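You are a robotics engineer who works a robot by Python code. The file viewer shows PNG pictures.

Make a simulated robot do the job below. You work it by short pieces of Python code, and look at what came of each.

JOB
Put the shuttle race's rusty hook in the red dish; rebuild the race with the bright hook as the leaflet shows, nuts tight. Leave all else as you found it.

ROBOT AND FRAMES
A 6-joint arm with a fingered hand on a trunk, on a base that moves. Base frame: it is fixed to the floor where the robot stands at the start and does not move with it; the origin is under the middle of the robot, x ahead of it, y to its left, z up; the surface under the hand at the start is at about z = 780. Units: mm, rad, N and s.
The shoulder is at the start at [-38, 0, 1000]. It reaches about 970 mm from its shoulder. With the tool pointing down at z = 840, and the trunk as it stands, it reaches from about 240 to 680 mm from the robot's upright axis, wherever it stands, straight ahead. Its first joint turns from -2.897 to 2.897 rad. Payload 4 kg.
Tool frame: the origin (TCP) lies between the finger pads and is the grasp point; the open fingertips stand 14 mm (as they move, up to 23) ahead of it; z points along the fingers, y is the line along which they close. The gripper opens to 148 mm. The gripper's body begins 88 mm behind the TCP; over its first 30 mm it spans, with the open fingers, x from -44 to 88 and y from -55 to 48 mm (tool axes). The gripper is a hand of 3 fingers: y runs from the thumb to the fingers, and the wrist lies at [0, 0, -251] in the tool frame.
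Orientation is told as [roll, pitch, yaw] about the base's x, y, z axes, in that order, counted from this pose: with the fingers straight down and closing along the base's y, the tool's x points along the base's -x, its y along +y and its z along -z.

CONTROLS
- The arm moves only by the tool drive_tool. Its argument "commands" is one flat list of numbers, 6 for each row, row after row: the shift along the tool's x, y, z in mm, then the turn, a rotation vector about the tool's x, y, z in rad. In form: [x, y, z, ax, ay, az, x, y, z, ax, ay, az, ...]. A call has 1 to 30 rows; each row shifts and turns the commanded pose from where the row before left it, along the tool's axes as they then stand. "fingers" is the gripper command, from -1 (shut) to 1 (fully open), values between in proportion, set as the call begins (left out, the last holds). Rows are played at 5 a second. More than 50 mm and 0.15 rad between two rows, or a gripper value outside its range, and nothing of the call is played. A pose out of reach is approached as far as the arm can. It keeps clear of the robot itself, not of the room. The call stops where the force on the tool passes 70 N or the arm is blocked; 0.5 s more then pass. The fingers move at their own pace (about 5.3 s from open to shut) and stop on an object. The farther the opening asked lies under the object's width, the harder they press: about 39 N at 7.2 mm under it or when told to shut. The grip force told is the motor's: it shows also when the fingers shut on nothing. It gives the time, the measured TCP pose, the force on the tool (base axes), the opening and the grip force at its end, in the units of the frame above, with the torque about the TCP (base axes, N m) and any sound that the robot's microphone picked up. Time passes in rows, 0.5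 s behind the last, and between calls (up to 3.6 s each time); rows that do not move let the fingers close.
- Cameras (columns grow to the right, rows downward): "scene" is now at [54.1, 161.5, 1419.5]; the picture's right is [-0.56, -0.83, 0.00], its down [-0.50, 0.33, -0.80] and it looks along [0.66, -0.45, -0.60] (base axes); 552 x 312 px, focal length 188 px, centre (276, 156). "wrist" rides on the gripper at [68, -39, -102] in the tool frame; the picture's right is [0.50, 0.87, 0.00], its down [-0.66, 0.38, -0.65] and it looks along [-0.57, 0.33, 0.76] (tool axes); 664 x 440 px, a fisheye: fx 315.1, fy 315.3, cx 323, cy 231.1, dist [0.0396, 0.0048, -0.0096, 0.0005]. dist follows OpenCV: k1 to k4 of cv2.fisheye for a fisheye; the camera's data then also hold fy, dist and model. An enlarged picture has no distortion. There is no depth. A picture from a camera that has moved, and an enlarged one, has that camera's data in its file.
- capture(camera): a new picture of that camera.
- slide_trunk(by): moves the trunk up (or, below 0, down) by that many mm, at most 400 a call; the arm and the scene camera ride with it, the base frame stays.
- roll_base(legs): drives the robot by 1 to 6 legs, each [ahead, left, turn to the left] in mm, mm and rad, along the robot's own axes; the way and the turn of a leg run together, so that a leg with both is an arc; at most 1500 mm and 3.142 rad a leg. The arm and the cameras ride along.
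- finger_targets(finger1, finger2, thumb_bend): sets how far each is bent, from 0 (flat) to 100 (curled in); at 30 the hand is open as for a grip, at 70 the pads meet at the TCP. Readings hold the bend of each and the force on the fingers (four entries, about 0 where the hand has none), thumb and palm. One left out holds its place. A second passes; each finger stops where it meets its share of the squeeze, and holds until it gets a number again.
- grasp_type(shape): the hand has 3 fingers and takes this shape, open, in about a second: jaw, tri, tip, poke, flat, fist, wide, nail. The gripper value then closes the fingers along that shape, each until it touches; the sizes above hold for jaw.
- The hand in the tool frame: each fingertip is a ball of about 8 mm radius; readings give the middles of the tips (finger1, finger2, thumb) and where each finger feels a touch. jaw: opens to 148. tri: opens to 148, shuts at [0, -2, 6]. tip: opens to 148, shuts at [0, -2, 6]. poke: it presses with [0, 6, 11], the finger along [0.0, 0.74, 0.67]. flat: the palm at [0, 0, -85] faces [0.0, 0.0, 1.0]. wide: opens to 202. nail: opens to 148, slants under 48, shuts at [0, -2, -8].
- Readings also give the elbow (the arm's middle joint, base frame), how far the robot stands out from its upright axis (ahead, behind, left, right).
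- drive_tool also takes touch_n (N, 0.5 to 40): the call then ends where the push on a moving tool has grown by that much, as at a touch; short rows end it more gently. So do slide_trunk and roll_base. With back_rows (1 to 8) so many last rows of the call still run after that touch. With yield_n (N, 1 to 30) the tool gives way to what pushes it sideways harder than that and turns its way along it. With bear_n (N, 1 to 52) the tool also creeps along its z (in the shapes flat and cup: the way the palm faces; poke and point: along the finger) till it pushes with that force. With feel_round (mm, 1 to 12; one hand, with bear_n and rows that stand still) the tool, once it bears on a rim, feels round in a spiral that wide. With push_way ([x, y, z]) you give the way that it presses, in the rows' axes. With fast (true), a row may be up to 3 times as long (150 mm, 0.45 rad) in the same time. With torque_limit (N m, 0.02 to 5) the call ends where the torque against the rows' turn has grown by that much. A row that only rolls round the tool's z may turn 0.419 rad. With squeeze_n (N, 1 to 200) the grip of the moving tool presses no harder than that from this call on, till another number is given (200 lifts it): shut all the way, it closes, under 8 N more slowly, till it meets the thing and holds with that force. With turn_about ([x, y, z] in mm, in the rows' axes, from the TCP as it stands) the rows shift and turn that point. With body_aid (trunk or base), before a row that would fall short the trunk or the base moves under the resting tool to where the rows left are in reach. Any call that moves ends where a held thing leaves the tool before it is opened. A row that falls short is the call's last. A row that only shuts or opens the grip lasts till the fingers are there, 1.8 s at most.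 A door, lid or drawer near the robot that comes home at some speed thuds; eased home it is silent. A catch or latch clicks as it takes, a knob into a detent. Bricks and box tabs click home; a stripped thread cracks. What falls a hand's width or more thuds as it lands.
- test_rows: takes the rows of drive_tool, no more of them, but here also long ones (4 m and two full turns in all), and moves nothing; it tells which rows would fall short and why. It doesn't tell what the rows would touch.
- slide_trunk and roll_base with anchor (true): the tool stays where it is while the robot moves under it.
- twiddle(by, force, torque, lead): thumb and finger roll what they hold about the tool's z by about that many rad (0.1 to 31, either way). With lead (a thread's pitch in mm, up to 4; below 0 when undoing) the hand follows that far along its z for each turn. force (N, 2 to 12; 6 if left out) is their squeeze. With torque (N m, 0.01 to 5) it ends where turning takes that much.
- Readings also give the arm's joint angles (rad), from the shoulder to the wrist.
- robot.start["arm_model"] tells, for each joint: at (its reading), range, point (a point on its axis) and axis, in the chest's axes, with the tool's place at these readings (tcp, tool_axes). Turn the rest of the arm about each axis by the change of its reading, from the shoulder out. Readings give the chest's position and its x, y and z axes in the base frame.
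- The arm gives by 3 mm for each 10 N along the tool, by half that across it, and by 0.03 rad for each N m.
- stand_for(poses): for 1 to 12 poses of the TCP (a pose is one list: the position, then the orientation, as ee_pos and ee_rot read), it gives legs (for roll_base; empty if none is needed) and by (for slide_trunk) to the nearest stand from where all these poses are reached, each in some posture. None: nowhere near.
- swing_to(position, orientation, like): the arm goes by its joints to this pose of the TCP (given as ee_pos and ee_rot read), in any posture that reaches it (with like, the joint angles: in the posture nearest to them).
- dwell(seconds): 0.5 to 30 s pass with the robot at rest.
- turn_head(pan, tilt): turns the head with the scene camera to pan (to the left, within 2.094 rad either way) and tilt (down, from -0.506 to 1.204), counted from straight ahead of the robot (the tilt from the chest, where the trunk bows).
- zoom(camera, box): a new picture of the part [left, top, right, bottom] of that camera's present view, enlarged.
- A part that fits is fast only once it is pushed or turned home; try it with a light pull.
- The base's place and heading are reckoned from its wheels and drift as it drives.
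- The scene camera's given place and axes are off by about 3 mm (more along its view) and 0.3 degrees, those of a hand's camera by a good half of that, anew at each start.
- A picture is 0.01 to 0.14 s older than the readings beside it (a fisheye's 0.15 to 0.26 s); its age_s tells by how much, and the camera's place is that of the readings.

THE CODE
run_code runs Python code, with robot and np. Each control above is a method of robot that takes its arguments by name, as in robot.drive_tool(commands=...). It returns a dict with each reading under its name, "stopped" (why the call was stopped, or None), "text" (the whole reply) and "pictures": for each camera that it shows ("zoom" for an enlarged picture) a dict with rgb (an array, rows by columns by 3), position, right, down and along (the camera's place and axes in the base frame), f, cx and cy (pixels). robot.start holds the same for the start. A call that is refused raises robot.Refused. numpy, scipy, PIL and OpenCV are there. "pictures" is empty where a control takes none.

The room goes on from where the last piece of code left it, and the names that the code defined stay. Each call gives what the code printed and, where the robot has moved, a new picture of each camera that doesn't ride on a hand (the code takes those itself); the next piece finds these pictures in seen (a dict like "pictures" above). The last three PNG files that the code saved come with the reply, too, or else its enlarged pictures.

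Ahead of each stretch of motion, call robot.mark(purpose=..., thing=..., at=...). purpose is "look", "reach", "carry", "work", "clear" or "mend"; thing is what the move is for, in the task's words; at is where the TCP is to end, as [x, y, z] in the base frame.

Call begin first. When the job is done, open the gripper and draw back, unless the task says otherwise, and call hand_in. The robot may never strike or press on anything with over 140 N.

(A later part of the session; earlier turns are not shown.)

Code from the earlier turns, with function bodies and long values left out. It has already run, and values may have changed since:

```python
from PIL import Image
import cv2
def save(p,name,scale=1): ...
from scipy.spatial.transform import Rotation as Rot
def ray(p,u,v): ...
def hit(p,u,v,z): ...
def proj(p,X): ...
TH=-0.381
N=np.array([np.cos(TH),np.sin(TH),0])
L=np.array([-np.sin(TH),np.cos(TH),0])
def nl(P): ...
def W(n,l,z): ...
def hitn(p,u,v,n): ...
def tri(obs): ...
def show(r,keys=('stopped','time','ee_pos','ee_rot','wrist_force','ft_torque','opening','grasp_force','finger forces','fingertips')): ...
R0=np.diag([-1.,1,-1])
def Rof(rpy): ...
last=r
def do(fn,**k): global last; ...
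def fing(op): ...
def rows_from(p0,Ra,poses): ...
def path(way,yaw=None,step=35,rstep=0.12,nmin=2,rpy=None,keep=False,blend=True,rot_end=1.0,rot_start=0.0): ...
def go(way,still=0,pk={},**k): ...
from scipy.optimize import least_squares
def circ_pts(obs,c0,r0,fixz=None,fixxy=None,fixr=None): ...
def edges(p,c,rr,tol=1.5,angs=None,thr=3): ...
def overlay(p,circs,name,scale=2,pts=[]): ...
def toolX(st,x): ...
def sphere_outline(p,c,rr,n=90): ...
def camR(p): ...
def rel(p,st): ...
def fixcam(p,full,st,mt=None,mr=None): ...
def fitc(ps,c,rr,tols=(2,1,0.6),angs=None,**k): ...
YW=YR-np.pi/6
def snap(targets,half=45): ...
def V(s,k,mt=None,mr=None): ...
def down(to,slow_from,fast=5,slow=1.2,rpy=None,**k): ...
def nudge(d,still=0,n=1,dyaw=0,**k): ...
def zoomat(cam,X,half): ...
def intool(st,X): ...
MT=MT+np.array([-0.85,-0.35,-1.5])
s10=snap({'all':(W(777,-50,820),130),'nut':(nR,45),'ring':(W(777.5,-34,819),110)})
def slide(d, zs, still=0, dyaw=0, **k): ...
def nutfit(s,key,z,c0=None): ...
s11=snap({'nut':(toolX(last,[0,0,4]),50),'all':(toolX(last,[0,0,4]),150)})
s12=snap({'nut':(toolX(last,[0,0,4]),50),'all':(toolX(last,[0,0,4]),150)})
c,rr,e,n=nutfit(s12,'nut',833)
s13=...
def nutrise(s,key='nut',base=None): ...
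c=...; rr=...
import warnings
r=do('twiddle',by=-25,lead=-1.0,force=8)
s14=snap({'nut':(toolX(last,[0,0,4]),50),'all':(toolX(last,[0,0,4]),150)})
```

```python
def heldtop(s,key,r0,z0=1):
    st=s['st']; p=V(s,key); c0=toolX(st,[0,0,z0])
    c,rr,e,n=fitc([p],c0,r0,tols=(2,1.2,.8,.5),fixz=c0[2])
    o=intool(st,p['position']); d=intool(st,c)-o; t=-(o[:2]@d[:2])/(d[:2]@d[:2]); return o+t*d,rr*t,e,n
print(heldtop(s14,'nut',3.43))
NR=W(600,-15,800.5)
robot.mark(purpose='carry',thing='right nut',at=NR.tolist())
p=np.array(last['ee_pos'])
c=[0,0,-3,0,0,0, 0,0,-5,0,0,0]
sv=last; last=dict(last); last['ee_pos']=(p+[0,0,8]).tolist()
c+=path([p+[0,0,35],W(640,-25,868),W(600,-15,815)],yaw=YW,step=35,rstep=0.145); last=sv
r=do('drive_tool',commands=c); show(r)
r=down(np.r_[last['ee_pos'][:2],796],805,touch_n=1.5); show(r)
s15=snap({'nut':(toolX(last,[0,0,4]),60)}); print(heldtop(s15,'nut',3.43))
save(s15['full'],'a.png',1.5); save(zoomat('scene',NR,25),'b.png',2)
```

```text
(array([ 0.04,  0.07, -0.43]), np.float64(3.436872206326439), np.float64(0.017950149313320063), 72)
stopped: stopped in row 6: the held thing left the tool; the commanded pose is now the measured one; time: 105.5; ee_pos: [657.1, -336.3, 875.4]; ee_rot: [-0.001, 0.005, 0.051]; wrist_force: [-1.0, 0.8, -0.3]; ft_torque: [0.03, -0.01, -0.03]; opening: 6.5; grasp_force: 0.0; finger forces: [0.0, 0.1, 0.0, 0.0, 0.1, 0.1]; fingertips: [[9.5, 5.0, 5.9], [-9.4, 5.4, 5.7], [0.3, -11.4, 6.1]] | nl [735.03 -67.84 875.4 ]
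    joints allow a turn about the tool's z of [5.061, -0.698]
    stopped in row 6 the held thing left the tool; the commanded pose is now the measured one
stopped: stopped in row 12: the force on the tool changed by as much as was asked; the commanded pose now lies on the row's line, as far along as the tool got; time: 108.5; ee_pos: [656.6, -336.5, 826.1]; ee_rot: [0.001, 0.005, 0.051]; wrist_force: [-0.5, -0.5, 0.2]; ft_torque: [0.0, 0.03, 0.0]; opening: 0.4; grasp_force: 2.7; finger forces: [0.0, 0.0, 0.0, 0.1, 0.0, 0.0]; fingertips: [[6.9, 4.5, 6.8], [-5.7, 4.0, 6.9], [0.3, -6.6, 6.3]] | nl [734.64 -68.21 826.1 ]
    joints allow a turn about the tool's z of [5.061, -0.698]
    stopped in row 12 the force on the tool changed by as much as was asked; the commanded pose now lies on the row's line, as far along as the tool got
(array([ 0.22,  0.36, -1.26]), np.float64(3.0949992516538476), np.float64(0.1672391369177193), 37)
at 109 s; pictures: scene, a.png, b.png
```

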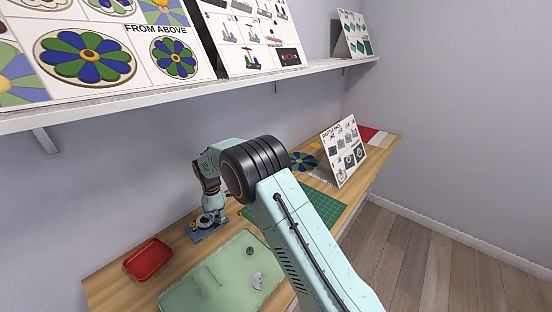

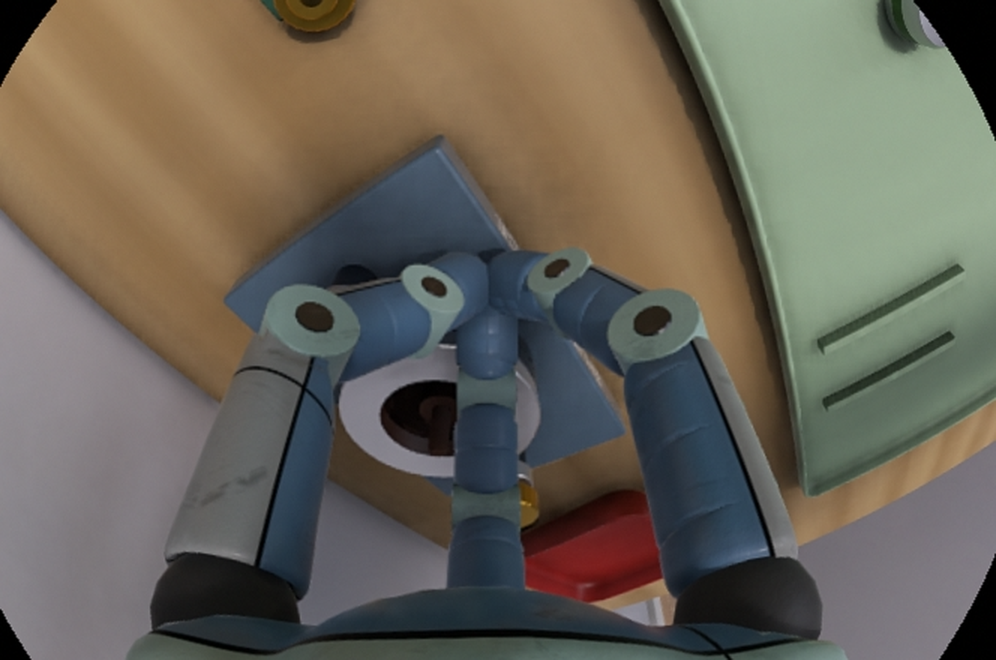

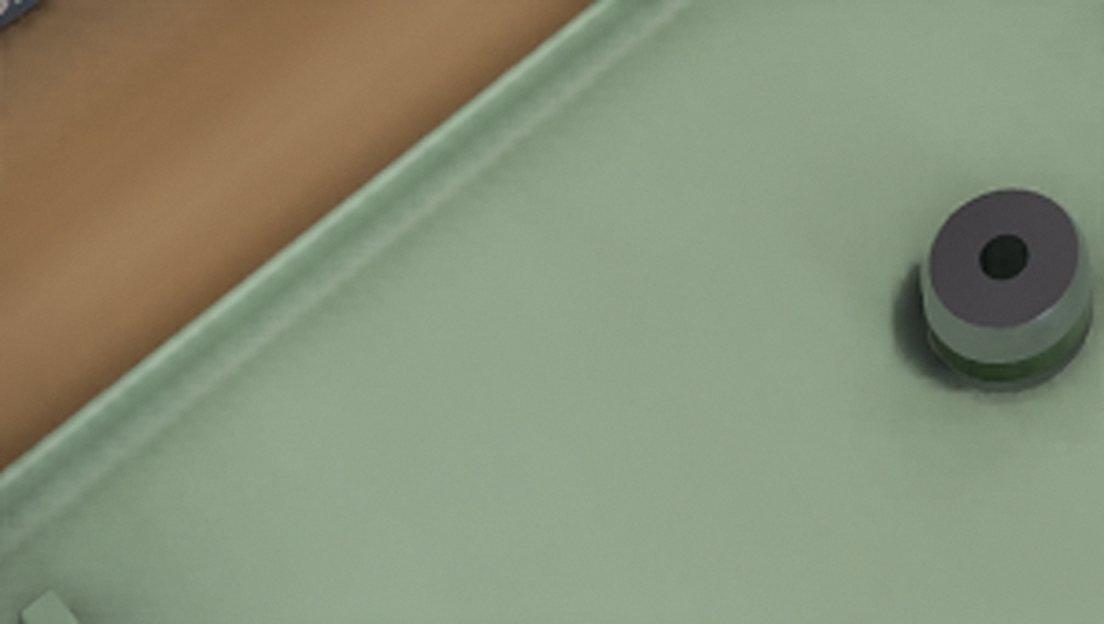

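```python
q=fixcam(s15['full'],s15['full'],s15['st']); X=hit(q,313/1.5,3/1.5,792); print(nl(X))
print(last['text'])
z=robot.zoom(camera='wrist',box=[150,0,270,50])['pictures']['zoom']; s15['lost']=z; save(z,'a.png',1.5)
save(zoomat('scene',W(750,-90,800),40),'b.png',2)
save(robot.zoom(camera='wrist',box=[190,120,430,340])['pictures']['zoom'],'c.png',1.5)
```

```text
[ 725.79 -161.87  792.  ]
time: 108.5
ee_pos: [656.6, -336.5, 826.1]
ee_rot: [0.001, 0.005, 0.051]
wrist_force: [-0.5, -0.5, 0.2]
ft_torque: [0.0, 0.03, 0.0]
opening: 0.4
grasp_force: 2.7
shape: tip
bend: [70.0, 70.0, 70.0]
finger forces: [0.0, 0.0, 0.0, 0.1, 0.0, 0.0]
fingertips: [[6.9, 4.5, 6.8], [-5.7, 4.0, 6.9], [0.3, -6.6, 6.3]]
joint angles: [0.159, 0.586, 0.0, 1.388, 0.037, 0.977, -2.192]
elbow: [397.3, -173.5, 1240.5]
joints allow a turn about the tool's z of: [5.061, -0.698]
trunk travel left (down, up): [-150.0, 167.0]
robot x, y, heading: [186.2, -36.8, -0.392]
stands out: [604.0, 316.0, 365.0, 260.0]
chest position: [120.7, -14.6, 1006.4]
chest axes: [[0.9055, -0.3764, -0.1961], [0.3839, 0.9234, 0.0], [0.1811, -0.0753, 0.9806]]
head pan, tilt: [-0.852, 0.55]
stopped in row 12: the force on the tool changed by as much as was asked; the commanded pose now lies on the row's line, as far along as the tool got
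at 109 s; pictures: a.png, b.png, c.png
```

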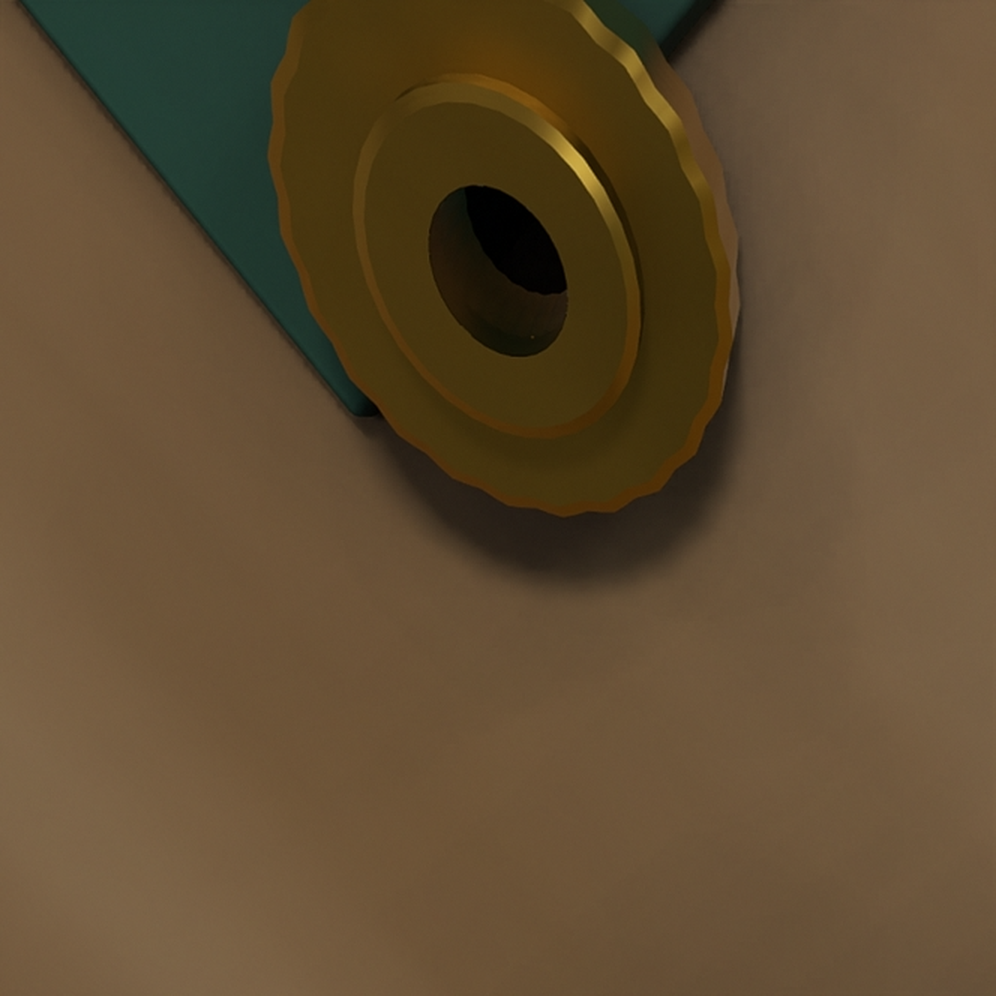

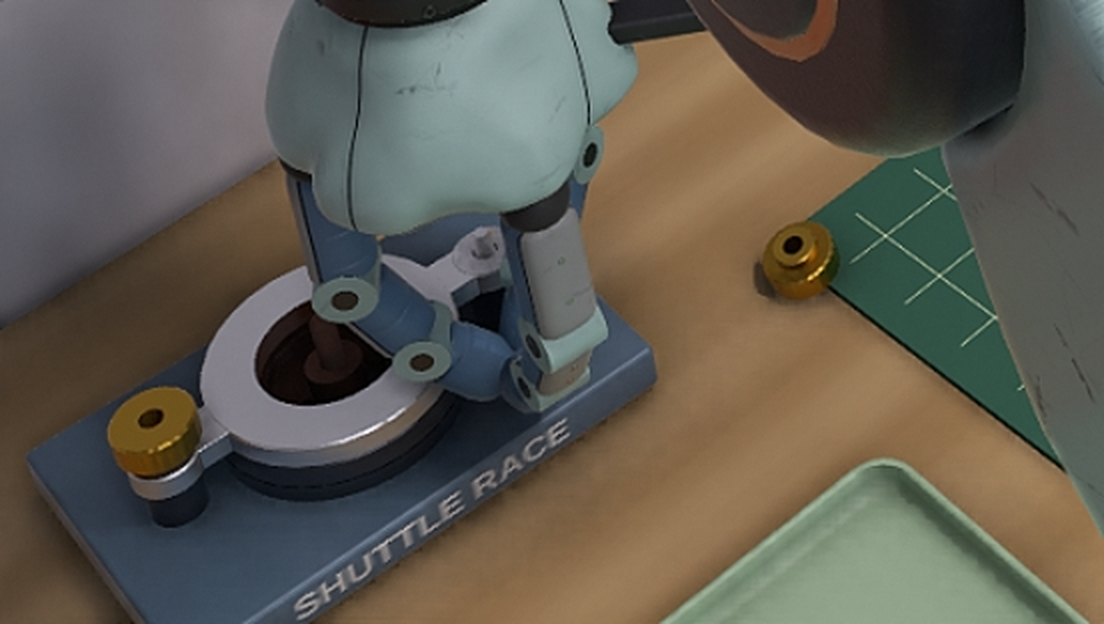

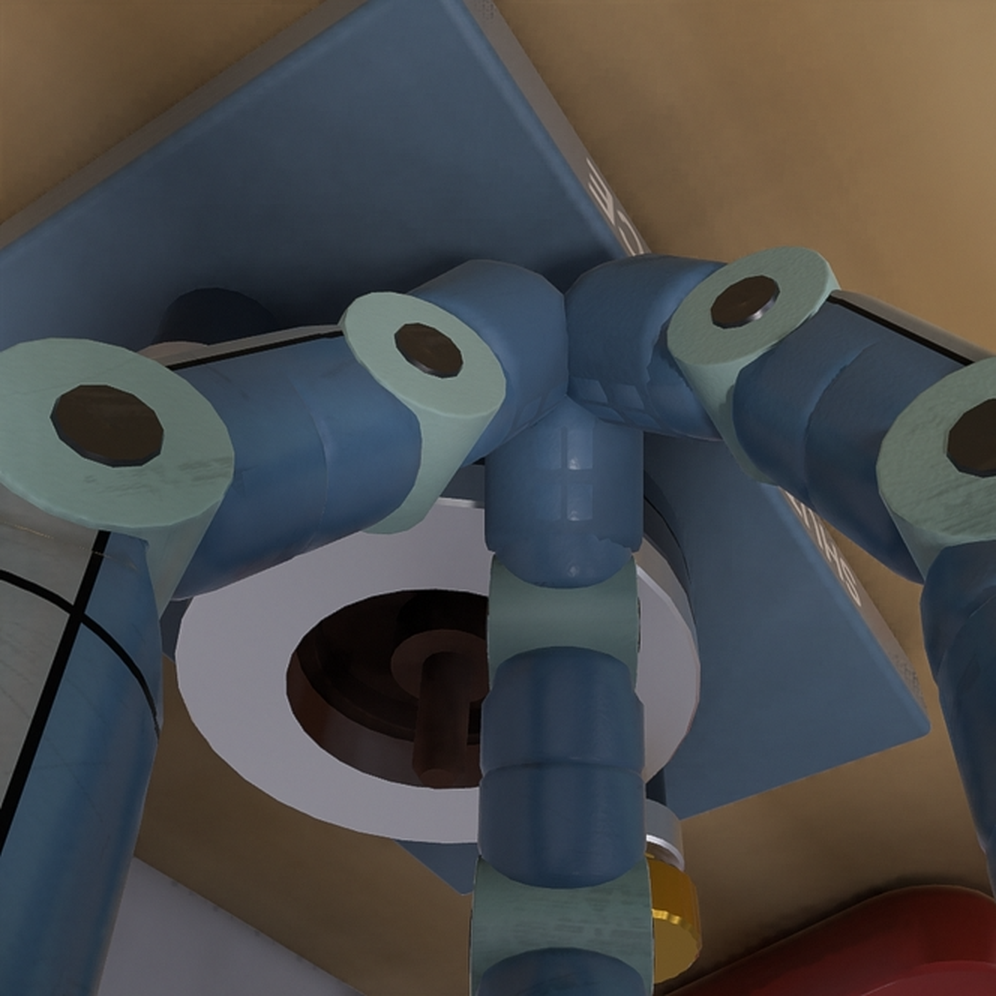

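```python
def hub(s,key,u,v,az,off):
    p=V(s,key); o,d=ray(p,u,v); st=s['st']; R=Rof(st['ee_rot']); o=intool(st,o); d=R.T@d
    e=np.array([np.cos(az),np.sin(az),0]); t=np.array([-np.sin(az),np.cos(az),0]); sg=np.sign(o@t)
    X=o+d*(sg*off-o@t)/(d@t); return np.array([X@e,X[2]])
a1=np.radians(30); at=np.radians(-90)
for nm,s,pts in (('b60',s13,[(781,386,a1,10.5),(254,424,at,10.5),(715,410,a1,10),(855,372,a1,10)]),('b65',s14,[(702,416,a1,10.5),(333,460,at,10.5),(913,515,a1,11.5),(67,511,at,11.5),(815,540,a1,11)])):
    for u,v,az,off in pts: print(nm,hub(s,'all',u/1.5,v/1.5,az,off))
p=V(s15,'lost')
print('mat corner',nl(hit(p,357/1.5,413/1.5,784.5)),'edges',nl(hit(p,22/1.5,0,784.5)),nl(hit(p,705/1.5,0,784.5)))
def circ3(obs,c0,ax0,groups):
    # groups: list of (radius, offset along axis); obs: (group,p,u,v)
    ax0=np.array(ax0,float); e1=np.cross(ax0,[0.3,0.9,0.1]);e1/=np.linalg.norm(e1);e2=np.cross(ax0,e1)
    def un(x): a=ax0+x[3]*e1+x[4]*e2; return x[:3],a/np.linalg.norm(a)
    rays=[(g,)+ray(p,u,v) for g,p,u,v in obs]
    def f(x):
        c,a=un(x); out=[]
        for g,o,d in rays:
            cc=c+a*groups[g][1]; X=o+d*((cc-o)@a)/(d@a); out.append(np.linalg.norm(X-cc)-groups[g][0])
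        return out
    s=least_squares(f,np.r_[c0,0,0],loss='soft_l1',f_scale=0.2); return un(s.x)+(np.std(s.fun),)
body=[(296,15),(272,85),(268,160),(280,240),(310,320),(352,392),(405,450),(465,492),(520,508),(570,516),(640,495),(695,452),(722,380),(731,320),(726,220),(690,135),(640,62),(585,3)]
c,a,e=circ3([(0,p,u/1.5,v/1.5) for u,v in body],W(726,-162,793),[0,0,1],[(11.5,0)]); print(nl(c),nl(a),e,np.degrees(np.arccos(a[2])))
SS=zoomat('scene',c,14); save(SS,'b.png',2)
```

```text
b60 [ 43.56 -11.65]
b60 [ 38.06 -15.53]
b60 [35.84 -9.43]
b60 [ 50.96 -14.72]
b65 [ 34.24 -10.22]
b65 [ 28.4 -15.4]
b65 [ 48.05 -41.46]
b65 [ 49.52 -41.96]
b65 [ 39.94 -39.12]
mat corner [ 738.71 -166.62  784.5 ] edges [ 738.86 -187.68  784.5 ] [ 708.34 -166.16  784.5 ]
[ 722.97 -163.44  794.33] [-0.11  0.38  0.92] 0.11050092154394532 23.218734140624598
at 109 s; pictures: b.png
```

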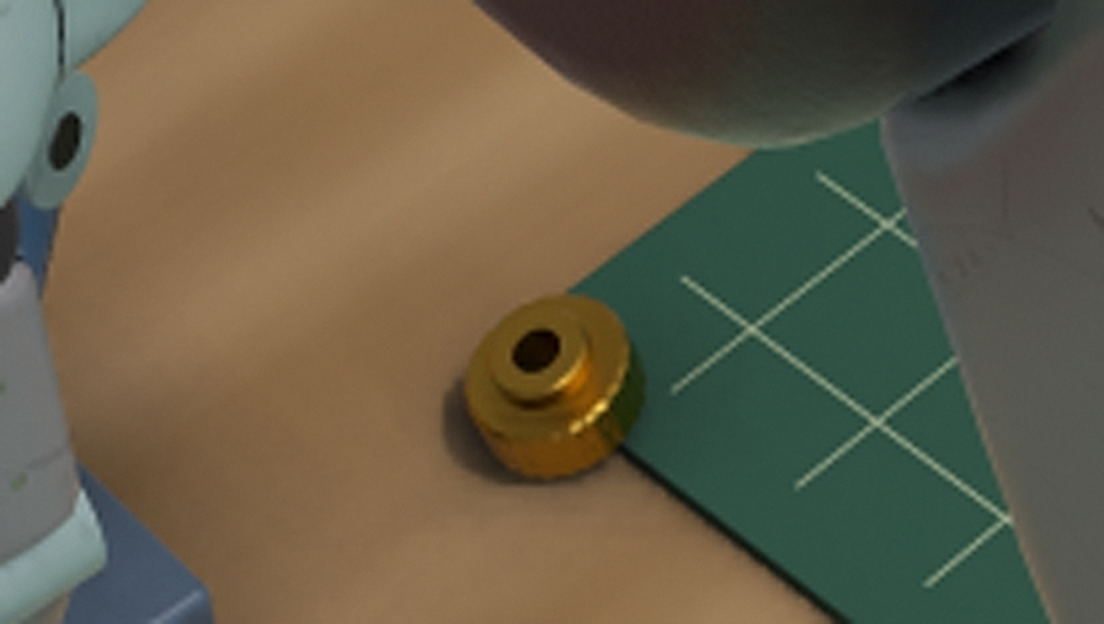

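```python
EC=np.array([np.cos(np.pi/6),-0.5,0]); UC=np.array([0.5,np.cos(np.pi/6),0])
PC=EC*11.5+[0,0,6.5]
def Rlean(deg,yaw=TH-2*np.pi/3):
    # deg>0: wrist leans toward the camera's side
    R=Rof([0,0,yaw]); return R@Rot.from_rotvec(-UC*np.radians(deg)).as_matrix()
def rpy(R): return Rot.from_matrix(R@R0).as_euler('xyz').tolist()
Ra=Rlean(-30); print('z',nl(Ra[:,2]),'cam',nl(Ra@(MT-PC)))
pre=W(723,-164,835)-Ra@PC
p=np.array(last['ee_pos'])
c=path([p+[0,0,55],W(725,-150,875),pre],rpy=rpy(Ra),rstep=0.148,rot_start=0.15); print(len(c)//6,robot.test_rows(commands=c)['text'])
for deg in (-32,45):
    Rb=Rlean(deg); cc=rows_from(p,Rof(last['ee_rot']),[(pre,Ra),(W(640,-300,797)-Rb@PC,Rb)]); print(deg,robot.test_rows(commands=cc)['text'])
```

```text
z [-0.    0.5  -0.87] cam [ -0.61   2.7  128.81]
23 every row is in reach
fingertips at the last pose, as now bent (base frame): [[615.0, -429.0, 830.0], [605.0, -436.0, 825.0], [602.0, -425.0, 831.0]]
-32 every row is in reach
fingertips at the last pose, as now bent (base frame): [[487.0, -524.0, 792.0], [477.0, -531.0, 786.0], [475.0, -520.0, 792.0]]
45 every row is in reach
fingertips at the last pose, as now bent (base frame): [[487.0, -524.0, 801.0], [478.0, -529.0, 809.0], [475.0, -519.0, 802.0]]
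at 109 s; pictures: scene
```

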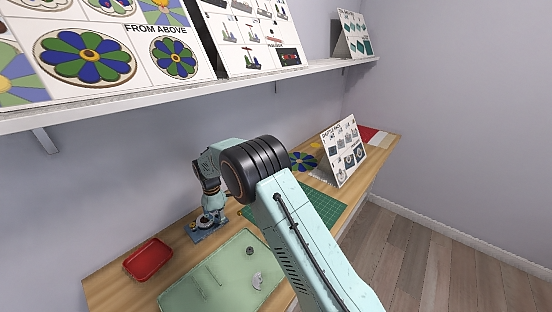

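```python
def ok(r):
    show(r)
    if r['stopped']: raise SystemExit('stopped: '+str(r['stopped']))
    return r
robot.mark(purpose='mend',thing='fallen right nut',at=(W(723,-164,794)-Ra@PC).tolist())
ok(do('drive_tool',commands=c,fingers=fing(38)))
r=do('finger_targets',finger2=100); print(r['text'])
nutc=W(723,-163.4,794.3)
s16=snap({'nut':(nutc,45),'all':(toolX(last,PC),130)})
save(s16['all'],'a.png',1.5); save(zoomat('scene',W(723,-170,830),40),'b.png',2)
```

```text
stopped: None; time: 113.6; ee_pos: [605.3, -431.3, 834.8]; ee_rot: [-0.277, 0.445, -2.54]; wrist_force: [-0.4, 0.0, 0.8]; ft_torque: [0.0, 0.03, 0.0]; opening: 38.0; grasp_force: 0.0; finger forces: [0.0, 0.0, 0.0, 0.0, 0.0, 0.0]; fingertips: [[24.3, 13.7, 6.3], [-24.5, 13.8, 6.0], [0.3, -26.9, 6.6]] | nl [ 722.27 -175.29  834.8 ]
    joints allow a turn about the tool's z of [3.142, -2.793]
time: 114.9
ee_pos: [605.2, -431.4, 834.4]
ee_rot: [-0.277, 0.445, -2.539]
wrist_force: [-0.3, 0.6, -0.2]
mean force: [-0.18, 0.07, -0.06]
ft_torque: [-0.01, -0.02, -0.01]
opening: 32.8
grasp_force: 0.0
shape: fingers
bend: [59.0, 72.0, 60.0]
finger forces: [0.0, 0.1, 0.0, 0.0, 0.1, 0.0]
fingertips: [[24.3, 13.7, 6.3], [-6.5, 3.7, -0.2], [0.3, -26.9, 6.6]]
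joint angles: [0.525, 0.836, 0.0, 1.014, 0.545, 1.438, -0.182]
elbow: [367.6, -281.6, 1169.4]
trunk travel left (down, up): [-150.0, 167.0]
robot x, y, heading: [186.2, -36.8, -0.392]
stands out: [604.0, 316.0, 365.0, 391.0]
chest position: [120.7, -14.6, 1006.4]
chest axes: [[0.9054, -0.3764, -0.1961], [0.3839, 0.9234, 0.0], [0.1811, -0.0753, 0.9806]]
head pan, tilt: [-0.852, 0.55]
at 115 s; pictures: scene, a.png, b.png
```

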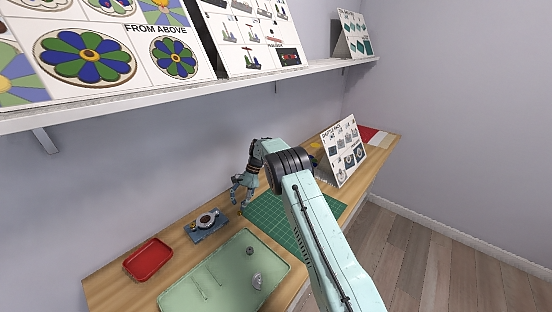

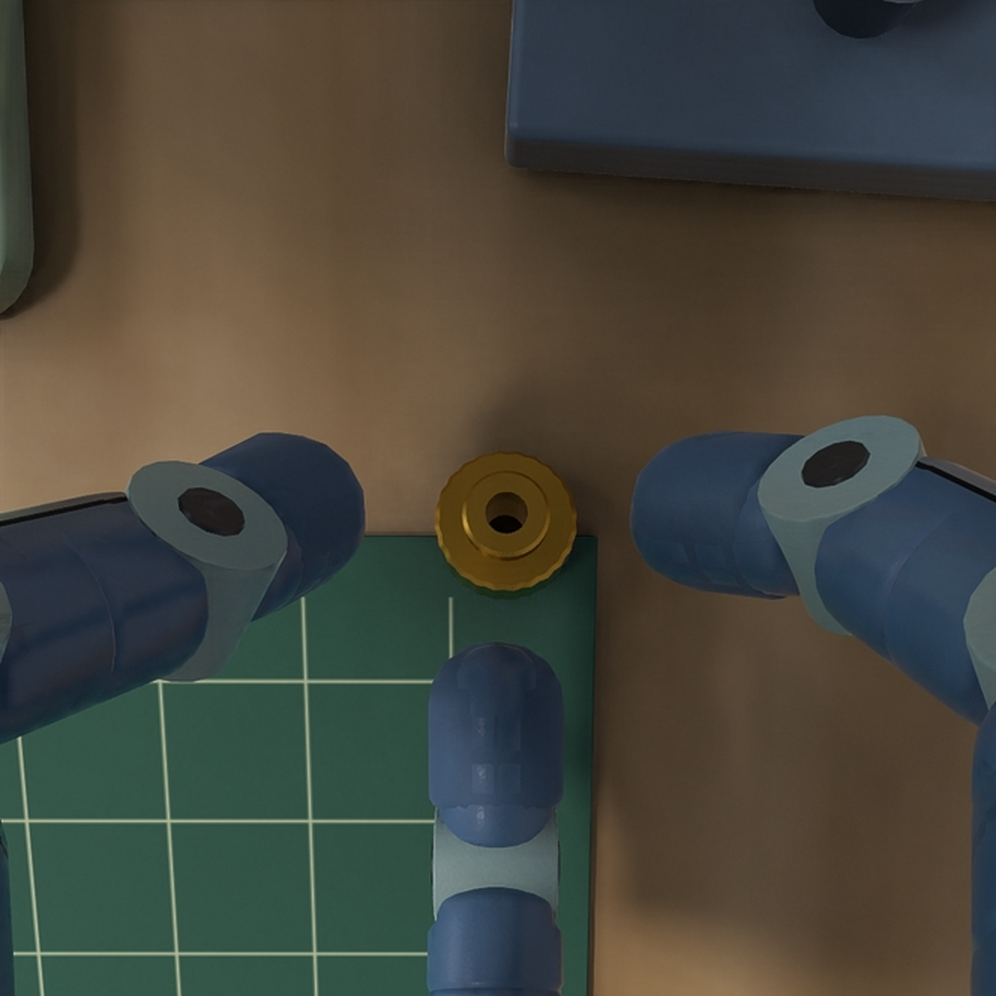

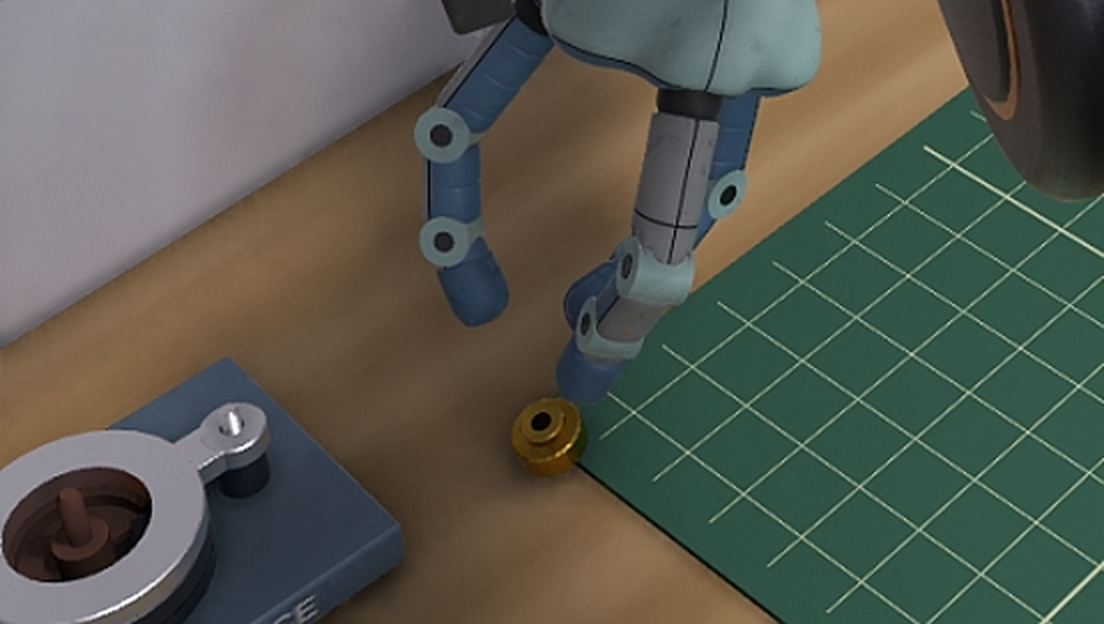

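```python
r=do('dwell',seconds=0.5); show(r); print(r['bend'])
s17=snap({'nut':(nutc,40),'all':(toolX(last,PC),130)})
save(s17['all'],'a.png',1.5); save(zoomat('scene',W(723,-170,830),40),'b.png',2); save(s17['nut'],'c.png',1.5)
```

```text
stopped: None; time: 115.4; ee_pos: [605.2, -431.4, 834.3]; ee_rot: [-0.277, 0.445, -2.539]; wrist_force: [-0.7, 0.2, -1.0]; ft_torque: [0.03, -0.04, 0.01]; opening: 32.8; grasp_force: 0.1; finger forces: [0.1, 0.0, 0.0, 0.0, 0.0, 0.0]; fingertips: [[24.3, 13.7, 6.3], [1.1, -0.4, -5.7], [0.3, -26.9, 6.6]] | nl [ 722.22 -175.42  834.3 ]
    mean force [-0.06, -0.05, -0.2]
[59.0, 77.0, 60.0]
at 115 s; pictures: scene, a.png, b.png, c.png
```

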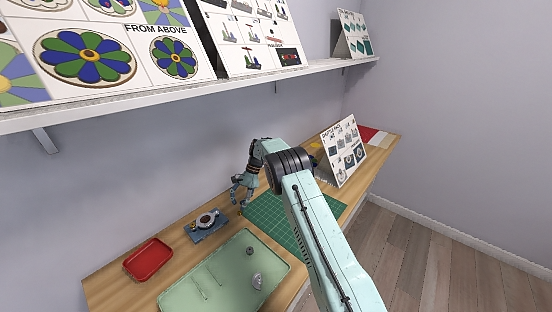

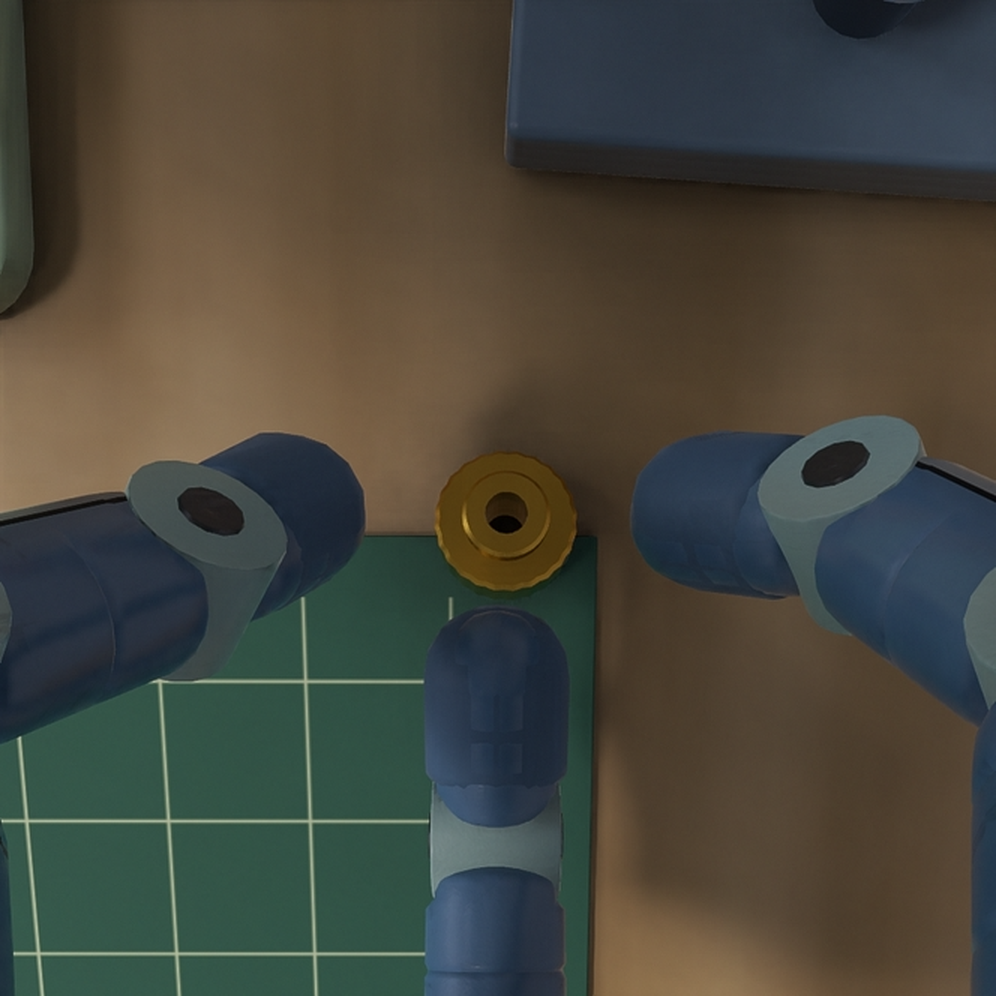

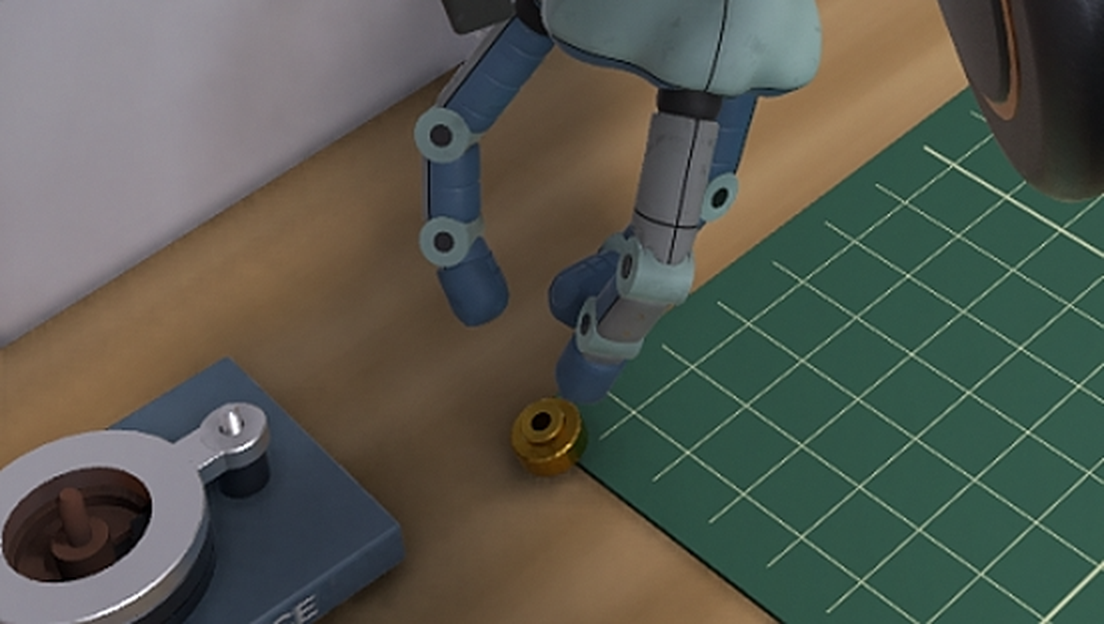

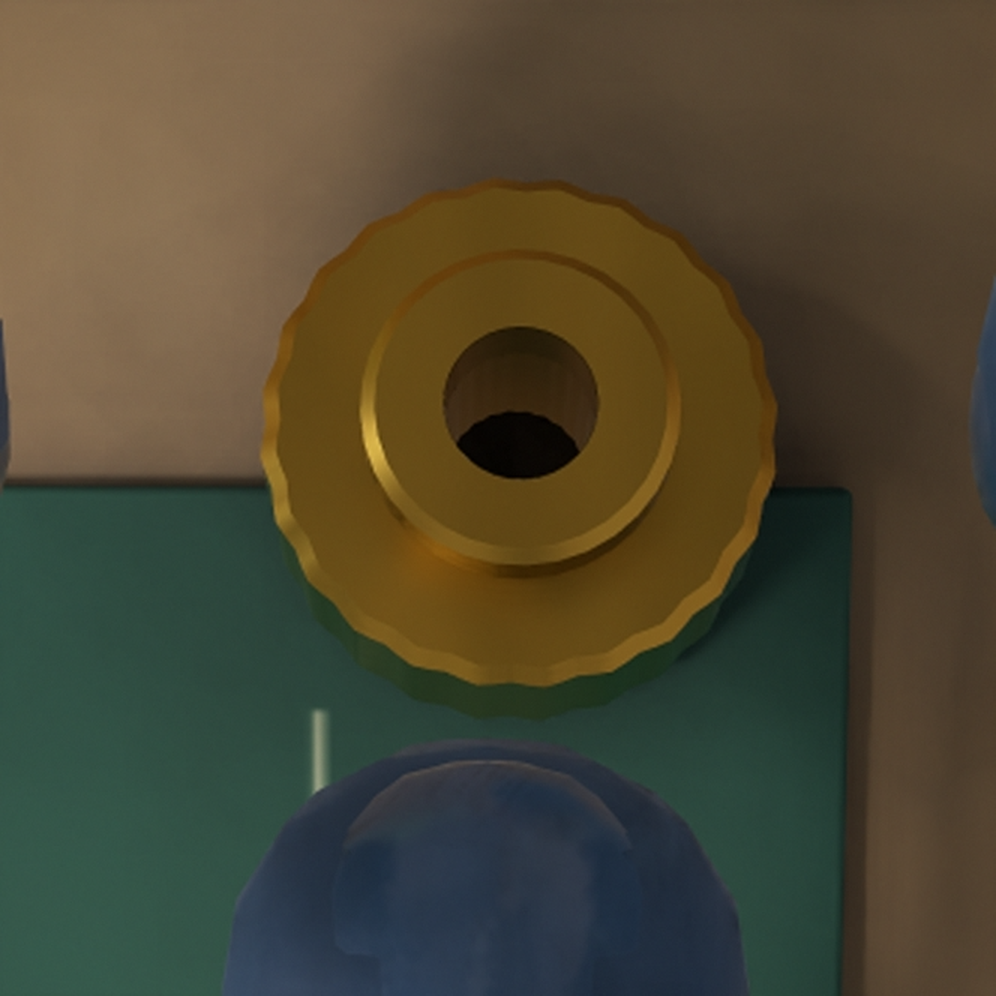

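```python
r=do('finger_targets',finger2=90,finger1=60.5,thumb_bend=60.5); show(r); print(r['bend'])
p=V(s17,'nut'); p15=V(s15,'lost')
X,e=tri([(p,521/1.5,402/1.5),(p15,498/1.5,270/1.5)]); print('collar top',nl(X),e)
for z in (793,795,797):
    a,b=hit(p,262/1.5,440/1.5,z),hit(p,777/1.5,420/1.5,z); print(z,np.linalg.norm(a-b),nl(hit(p,520/1.5,433/1.5,z)))
print('mat edge',nl(hit(p,100/1.5,487/1.5,785)),'pinch centre now',nl(toolX(last,PC)))
# width of the nut as seen on its stud, for scale
p11=V(s11,'nut'); print(np.linalg.norm(hit(p11,246/1.5,490/1.5,832.3)-hit(p11,802/1.5,494/1.5,832.3)))
s18=snap({'nut':(nutc,40),'all':(toolX(last,PC),100)})
q=V(s18,'all'); im=np.array(Image.fromarray(q['rgb']).resize((996,996),Image.LANCZOS))
for t in last['fingertips']:
    for u,v in sphere_outline(q,toolX(last,t),8,40)*1.5: cv2.circle(im,(int(u),int(v)),1,(255,0,255),-1)
Image.fromarray(im).save('a.png')
```

```text
stopped: None; time: 116.7; ee_pos: [605.2, -431.4, 834.3]; ee_rot: [-0.277, 0.445, -2.539]; wrist_force: [-1.6, -0.1, 1.1]; ft_torque: [-0.02, 0.0, -0.03]; opening: 30.8; grasp_force: 0.0; finger forces: [0.0, 0.0, 0.1, 0.0, 0.1, 0.0]; fingertips: [[22.4, 13.3, 5.8], [13.5, -8.3, -19.6], [-0.5, -26.9, 5.5]] | nl [ 722.22 -175.42  834.3 ]
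    mean force [-0.05, 0.14, 0.16]
[60.0, 87.0, 61.0]
collar top [ 722.7  -159.91  804.68] [1.72 1.72]
793 23.18212742155589 [ 724.06 -160.05  793.  ]
795 22.909643663475595 [ 724.03 -160.03  795.  ]
797 22.637159905395276 [ 724.   -160.02  797.  ]
mat edge [ 704.35 -162.59  785.  ] pinch centre now [ 722.23 -162.21  834.36]
23.83651472075993
at 117 s; pictures: scene, a.png
```

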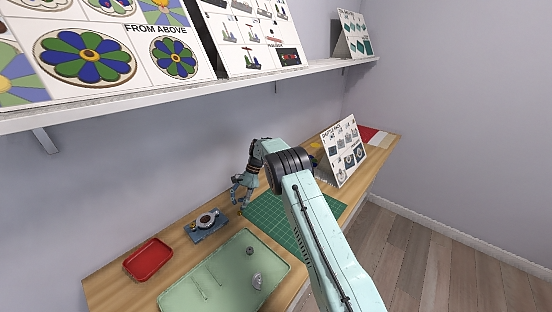

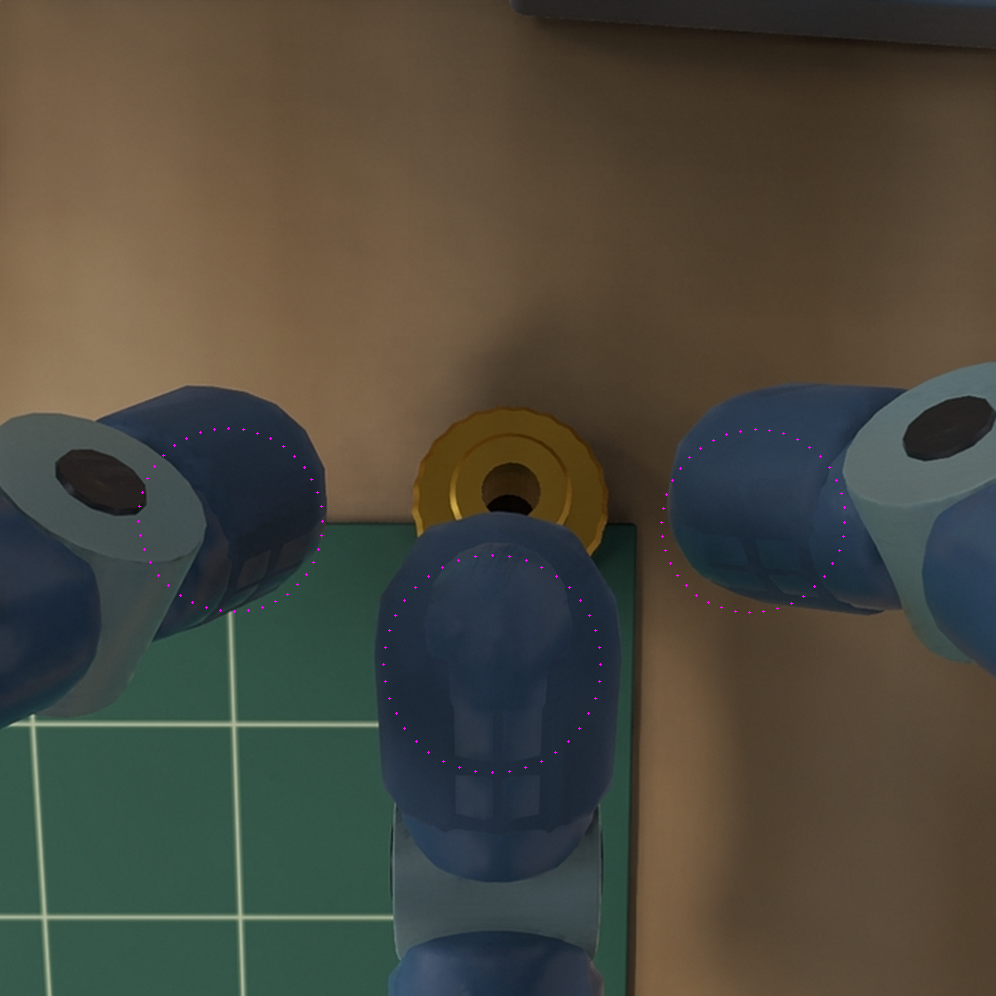

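```python
r=do('finger_targets',finger2=85)
p=np.array(last['ee_pos'])
r=down(p+W(1.6,0,-48),p[2]-35,fast=7,slow=1.0,touch_n=1.5); show(r); print(r['bend'],'PC',nl(toolX(last,PC)))
s19=snap({'nut':(toolX(last,PC),80)})
save(s19['nut'],'a.png',1.5); save(zoomat('scene',W(723,-165,800),20),'b.png',2)
```

```text
stopped: stopped in row 17: the force on the tool changed by as much as was asked; the commanded pose now lies on the row's line, as far along as the tool got; time: 122.0; ee_pos: [607.3, -434.0, 789.0]; ee_rot: [-0.277, 0.445, -2.539]; wrist_force: [-0.2, -0.7, -0.5]; ft_torque: [0.01, -0.01, 0.03]; opening: 29.1; grasp_force: 0.1; finger forces: [0.0, 0.0, 0.0, 0.1, 0.0, 0.1]; fingertips: [[22.8, 13.4, 5.0], [12.4, -7.0, -17.4], [0.2, -23.8, 3.1]] | nl [ 725.13 -177.06  789.  ]
    joints allow a turn about the tool's z of [3.142, -2.793]
    stopped in row 17 the force on the tool changed by as much as was asked; the commanded pose now lies on the row's line, as far along as the tool got
[60.0, 85.0, 39.0] PC [ 725.15 -163.85  789.06]
at 122 s; pictures: scene, a.png, b.png
```

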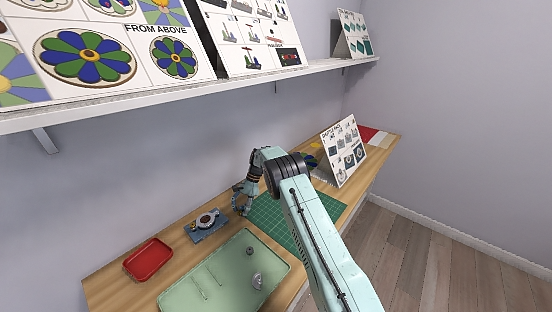

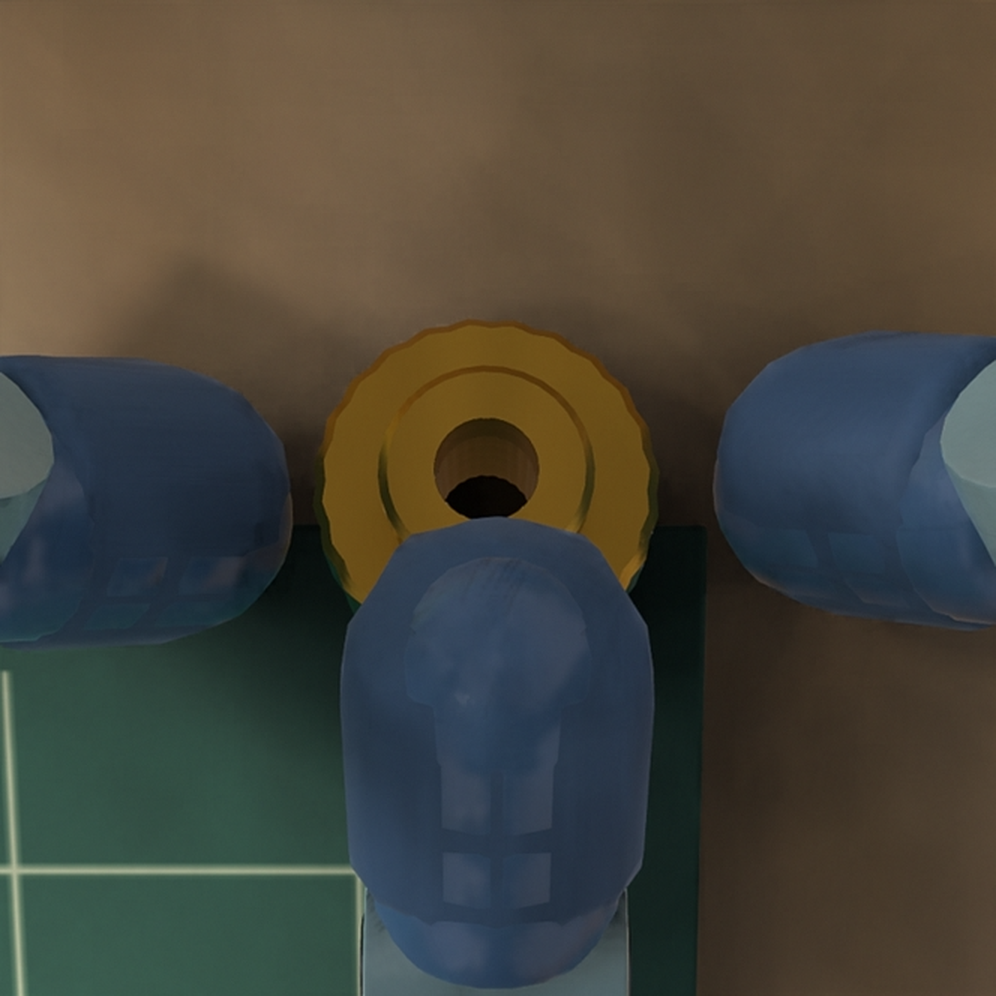

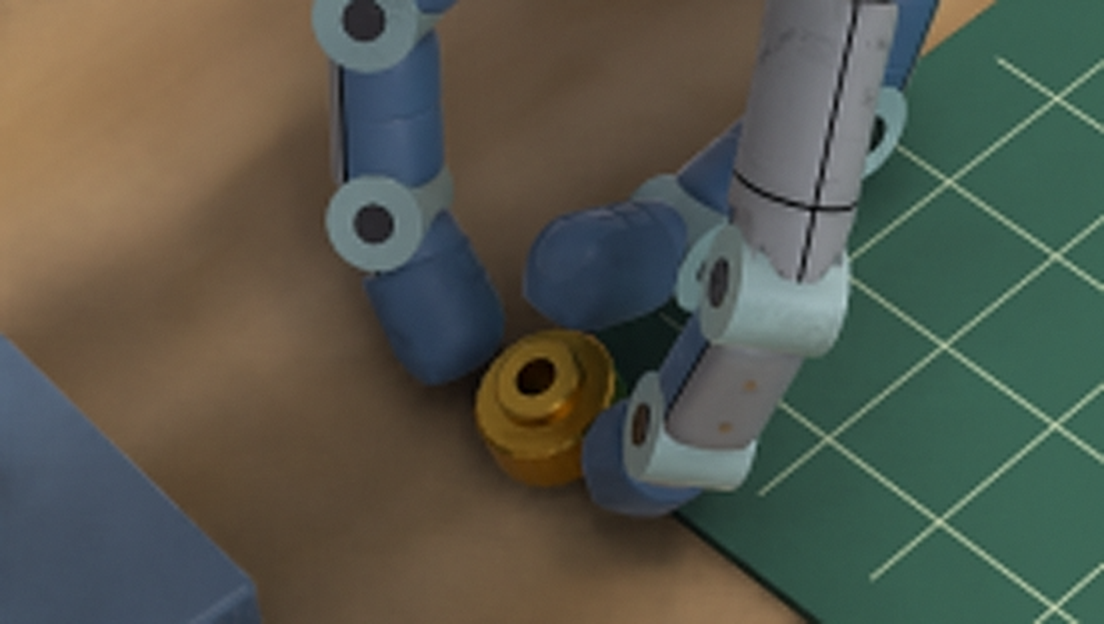

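```python
for t in last['fingertips']: print(nl(toolX(last,t)))
p=V(s19,'nut')
for z in (787,789,791,793,795):
    a,b=hit(p,314/1.5,497/1.5,z),hit(p,659/1.5,480/1.5,z); print(z,np.linalg.norm(a-b),nl(hit(p,486.5/1.5,489/1.5,z)))
print(last['text'])
save(s19['full'],'a.png',2)
```

```text
[ 748.15 -163.27  791.17]
[ 725.24 -173.33  811.17]
[ 704.63 -165.02  792.27]
787 24.40106498050292 [ 724.43 -161.47  787.  ]
789 24.028114541270988 [ 724.43 -161.45  789.  ]
791 23.655164102038952 [ 724.43 -161.44  791.  ]
793 23.282213662806914 [ 724.43 -161.42  793.  ]
795 22.90926322357488 [ 724.43 -161.41  795.  ]
time: 122.0
ee_pos: [607.3, -434.0, 789.0]
ee_rot: [-0.277, 0.445, -2.539]
wrist_force: [-0.2, -0.7, -0.5]
ft_torque: [0.01, -0.01, 0.03]
opening: 29.1
grasp_force: 0.1
shape: fingers
bend: [60.0, 85.0, 39.0]
finger forces: [0.0, 0.0, 0.0, 0.1, 0.0, 0.1]
fingertips: [[22.8, 13.4, 5.0], [12.4, -7.0, -17.4], [0.2, -23.8, 3.1]]
joint angles: [0.517, 0.906, 0.0, 1.012, 0.553, 1.375, -0.211]
elbow: [370.6, -289.8, 1141.8]
joints allow a turn about the tool's z of: [3.142, -2.793]
trunk travel left (down, up): [-150.0, 167.0]
robot x, y, heading: [186.2, -36.8, -0.392]
stands out: [607.0, 316.0, 365.0, 391.0]
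chest position: [120.7, -14.6, 1006.4]
chest axes: [[0.9054, -0.3764, -0.1961], [0.3839, 0.9234, 0.0], [0.1811, -0.0753, 0.9806]]
head pan, tilt: [-0.852, 0.55]
stopped in row 17: the force on the tool changed by as much as was asked; the commanded pose now lies on the row's line, as far along as the tool got
at 122 s; pictures: a.png
```

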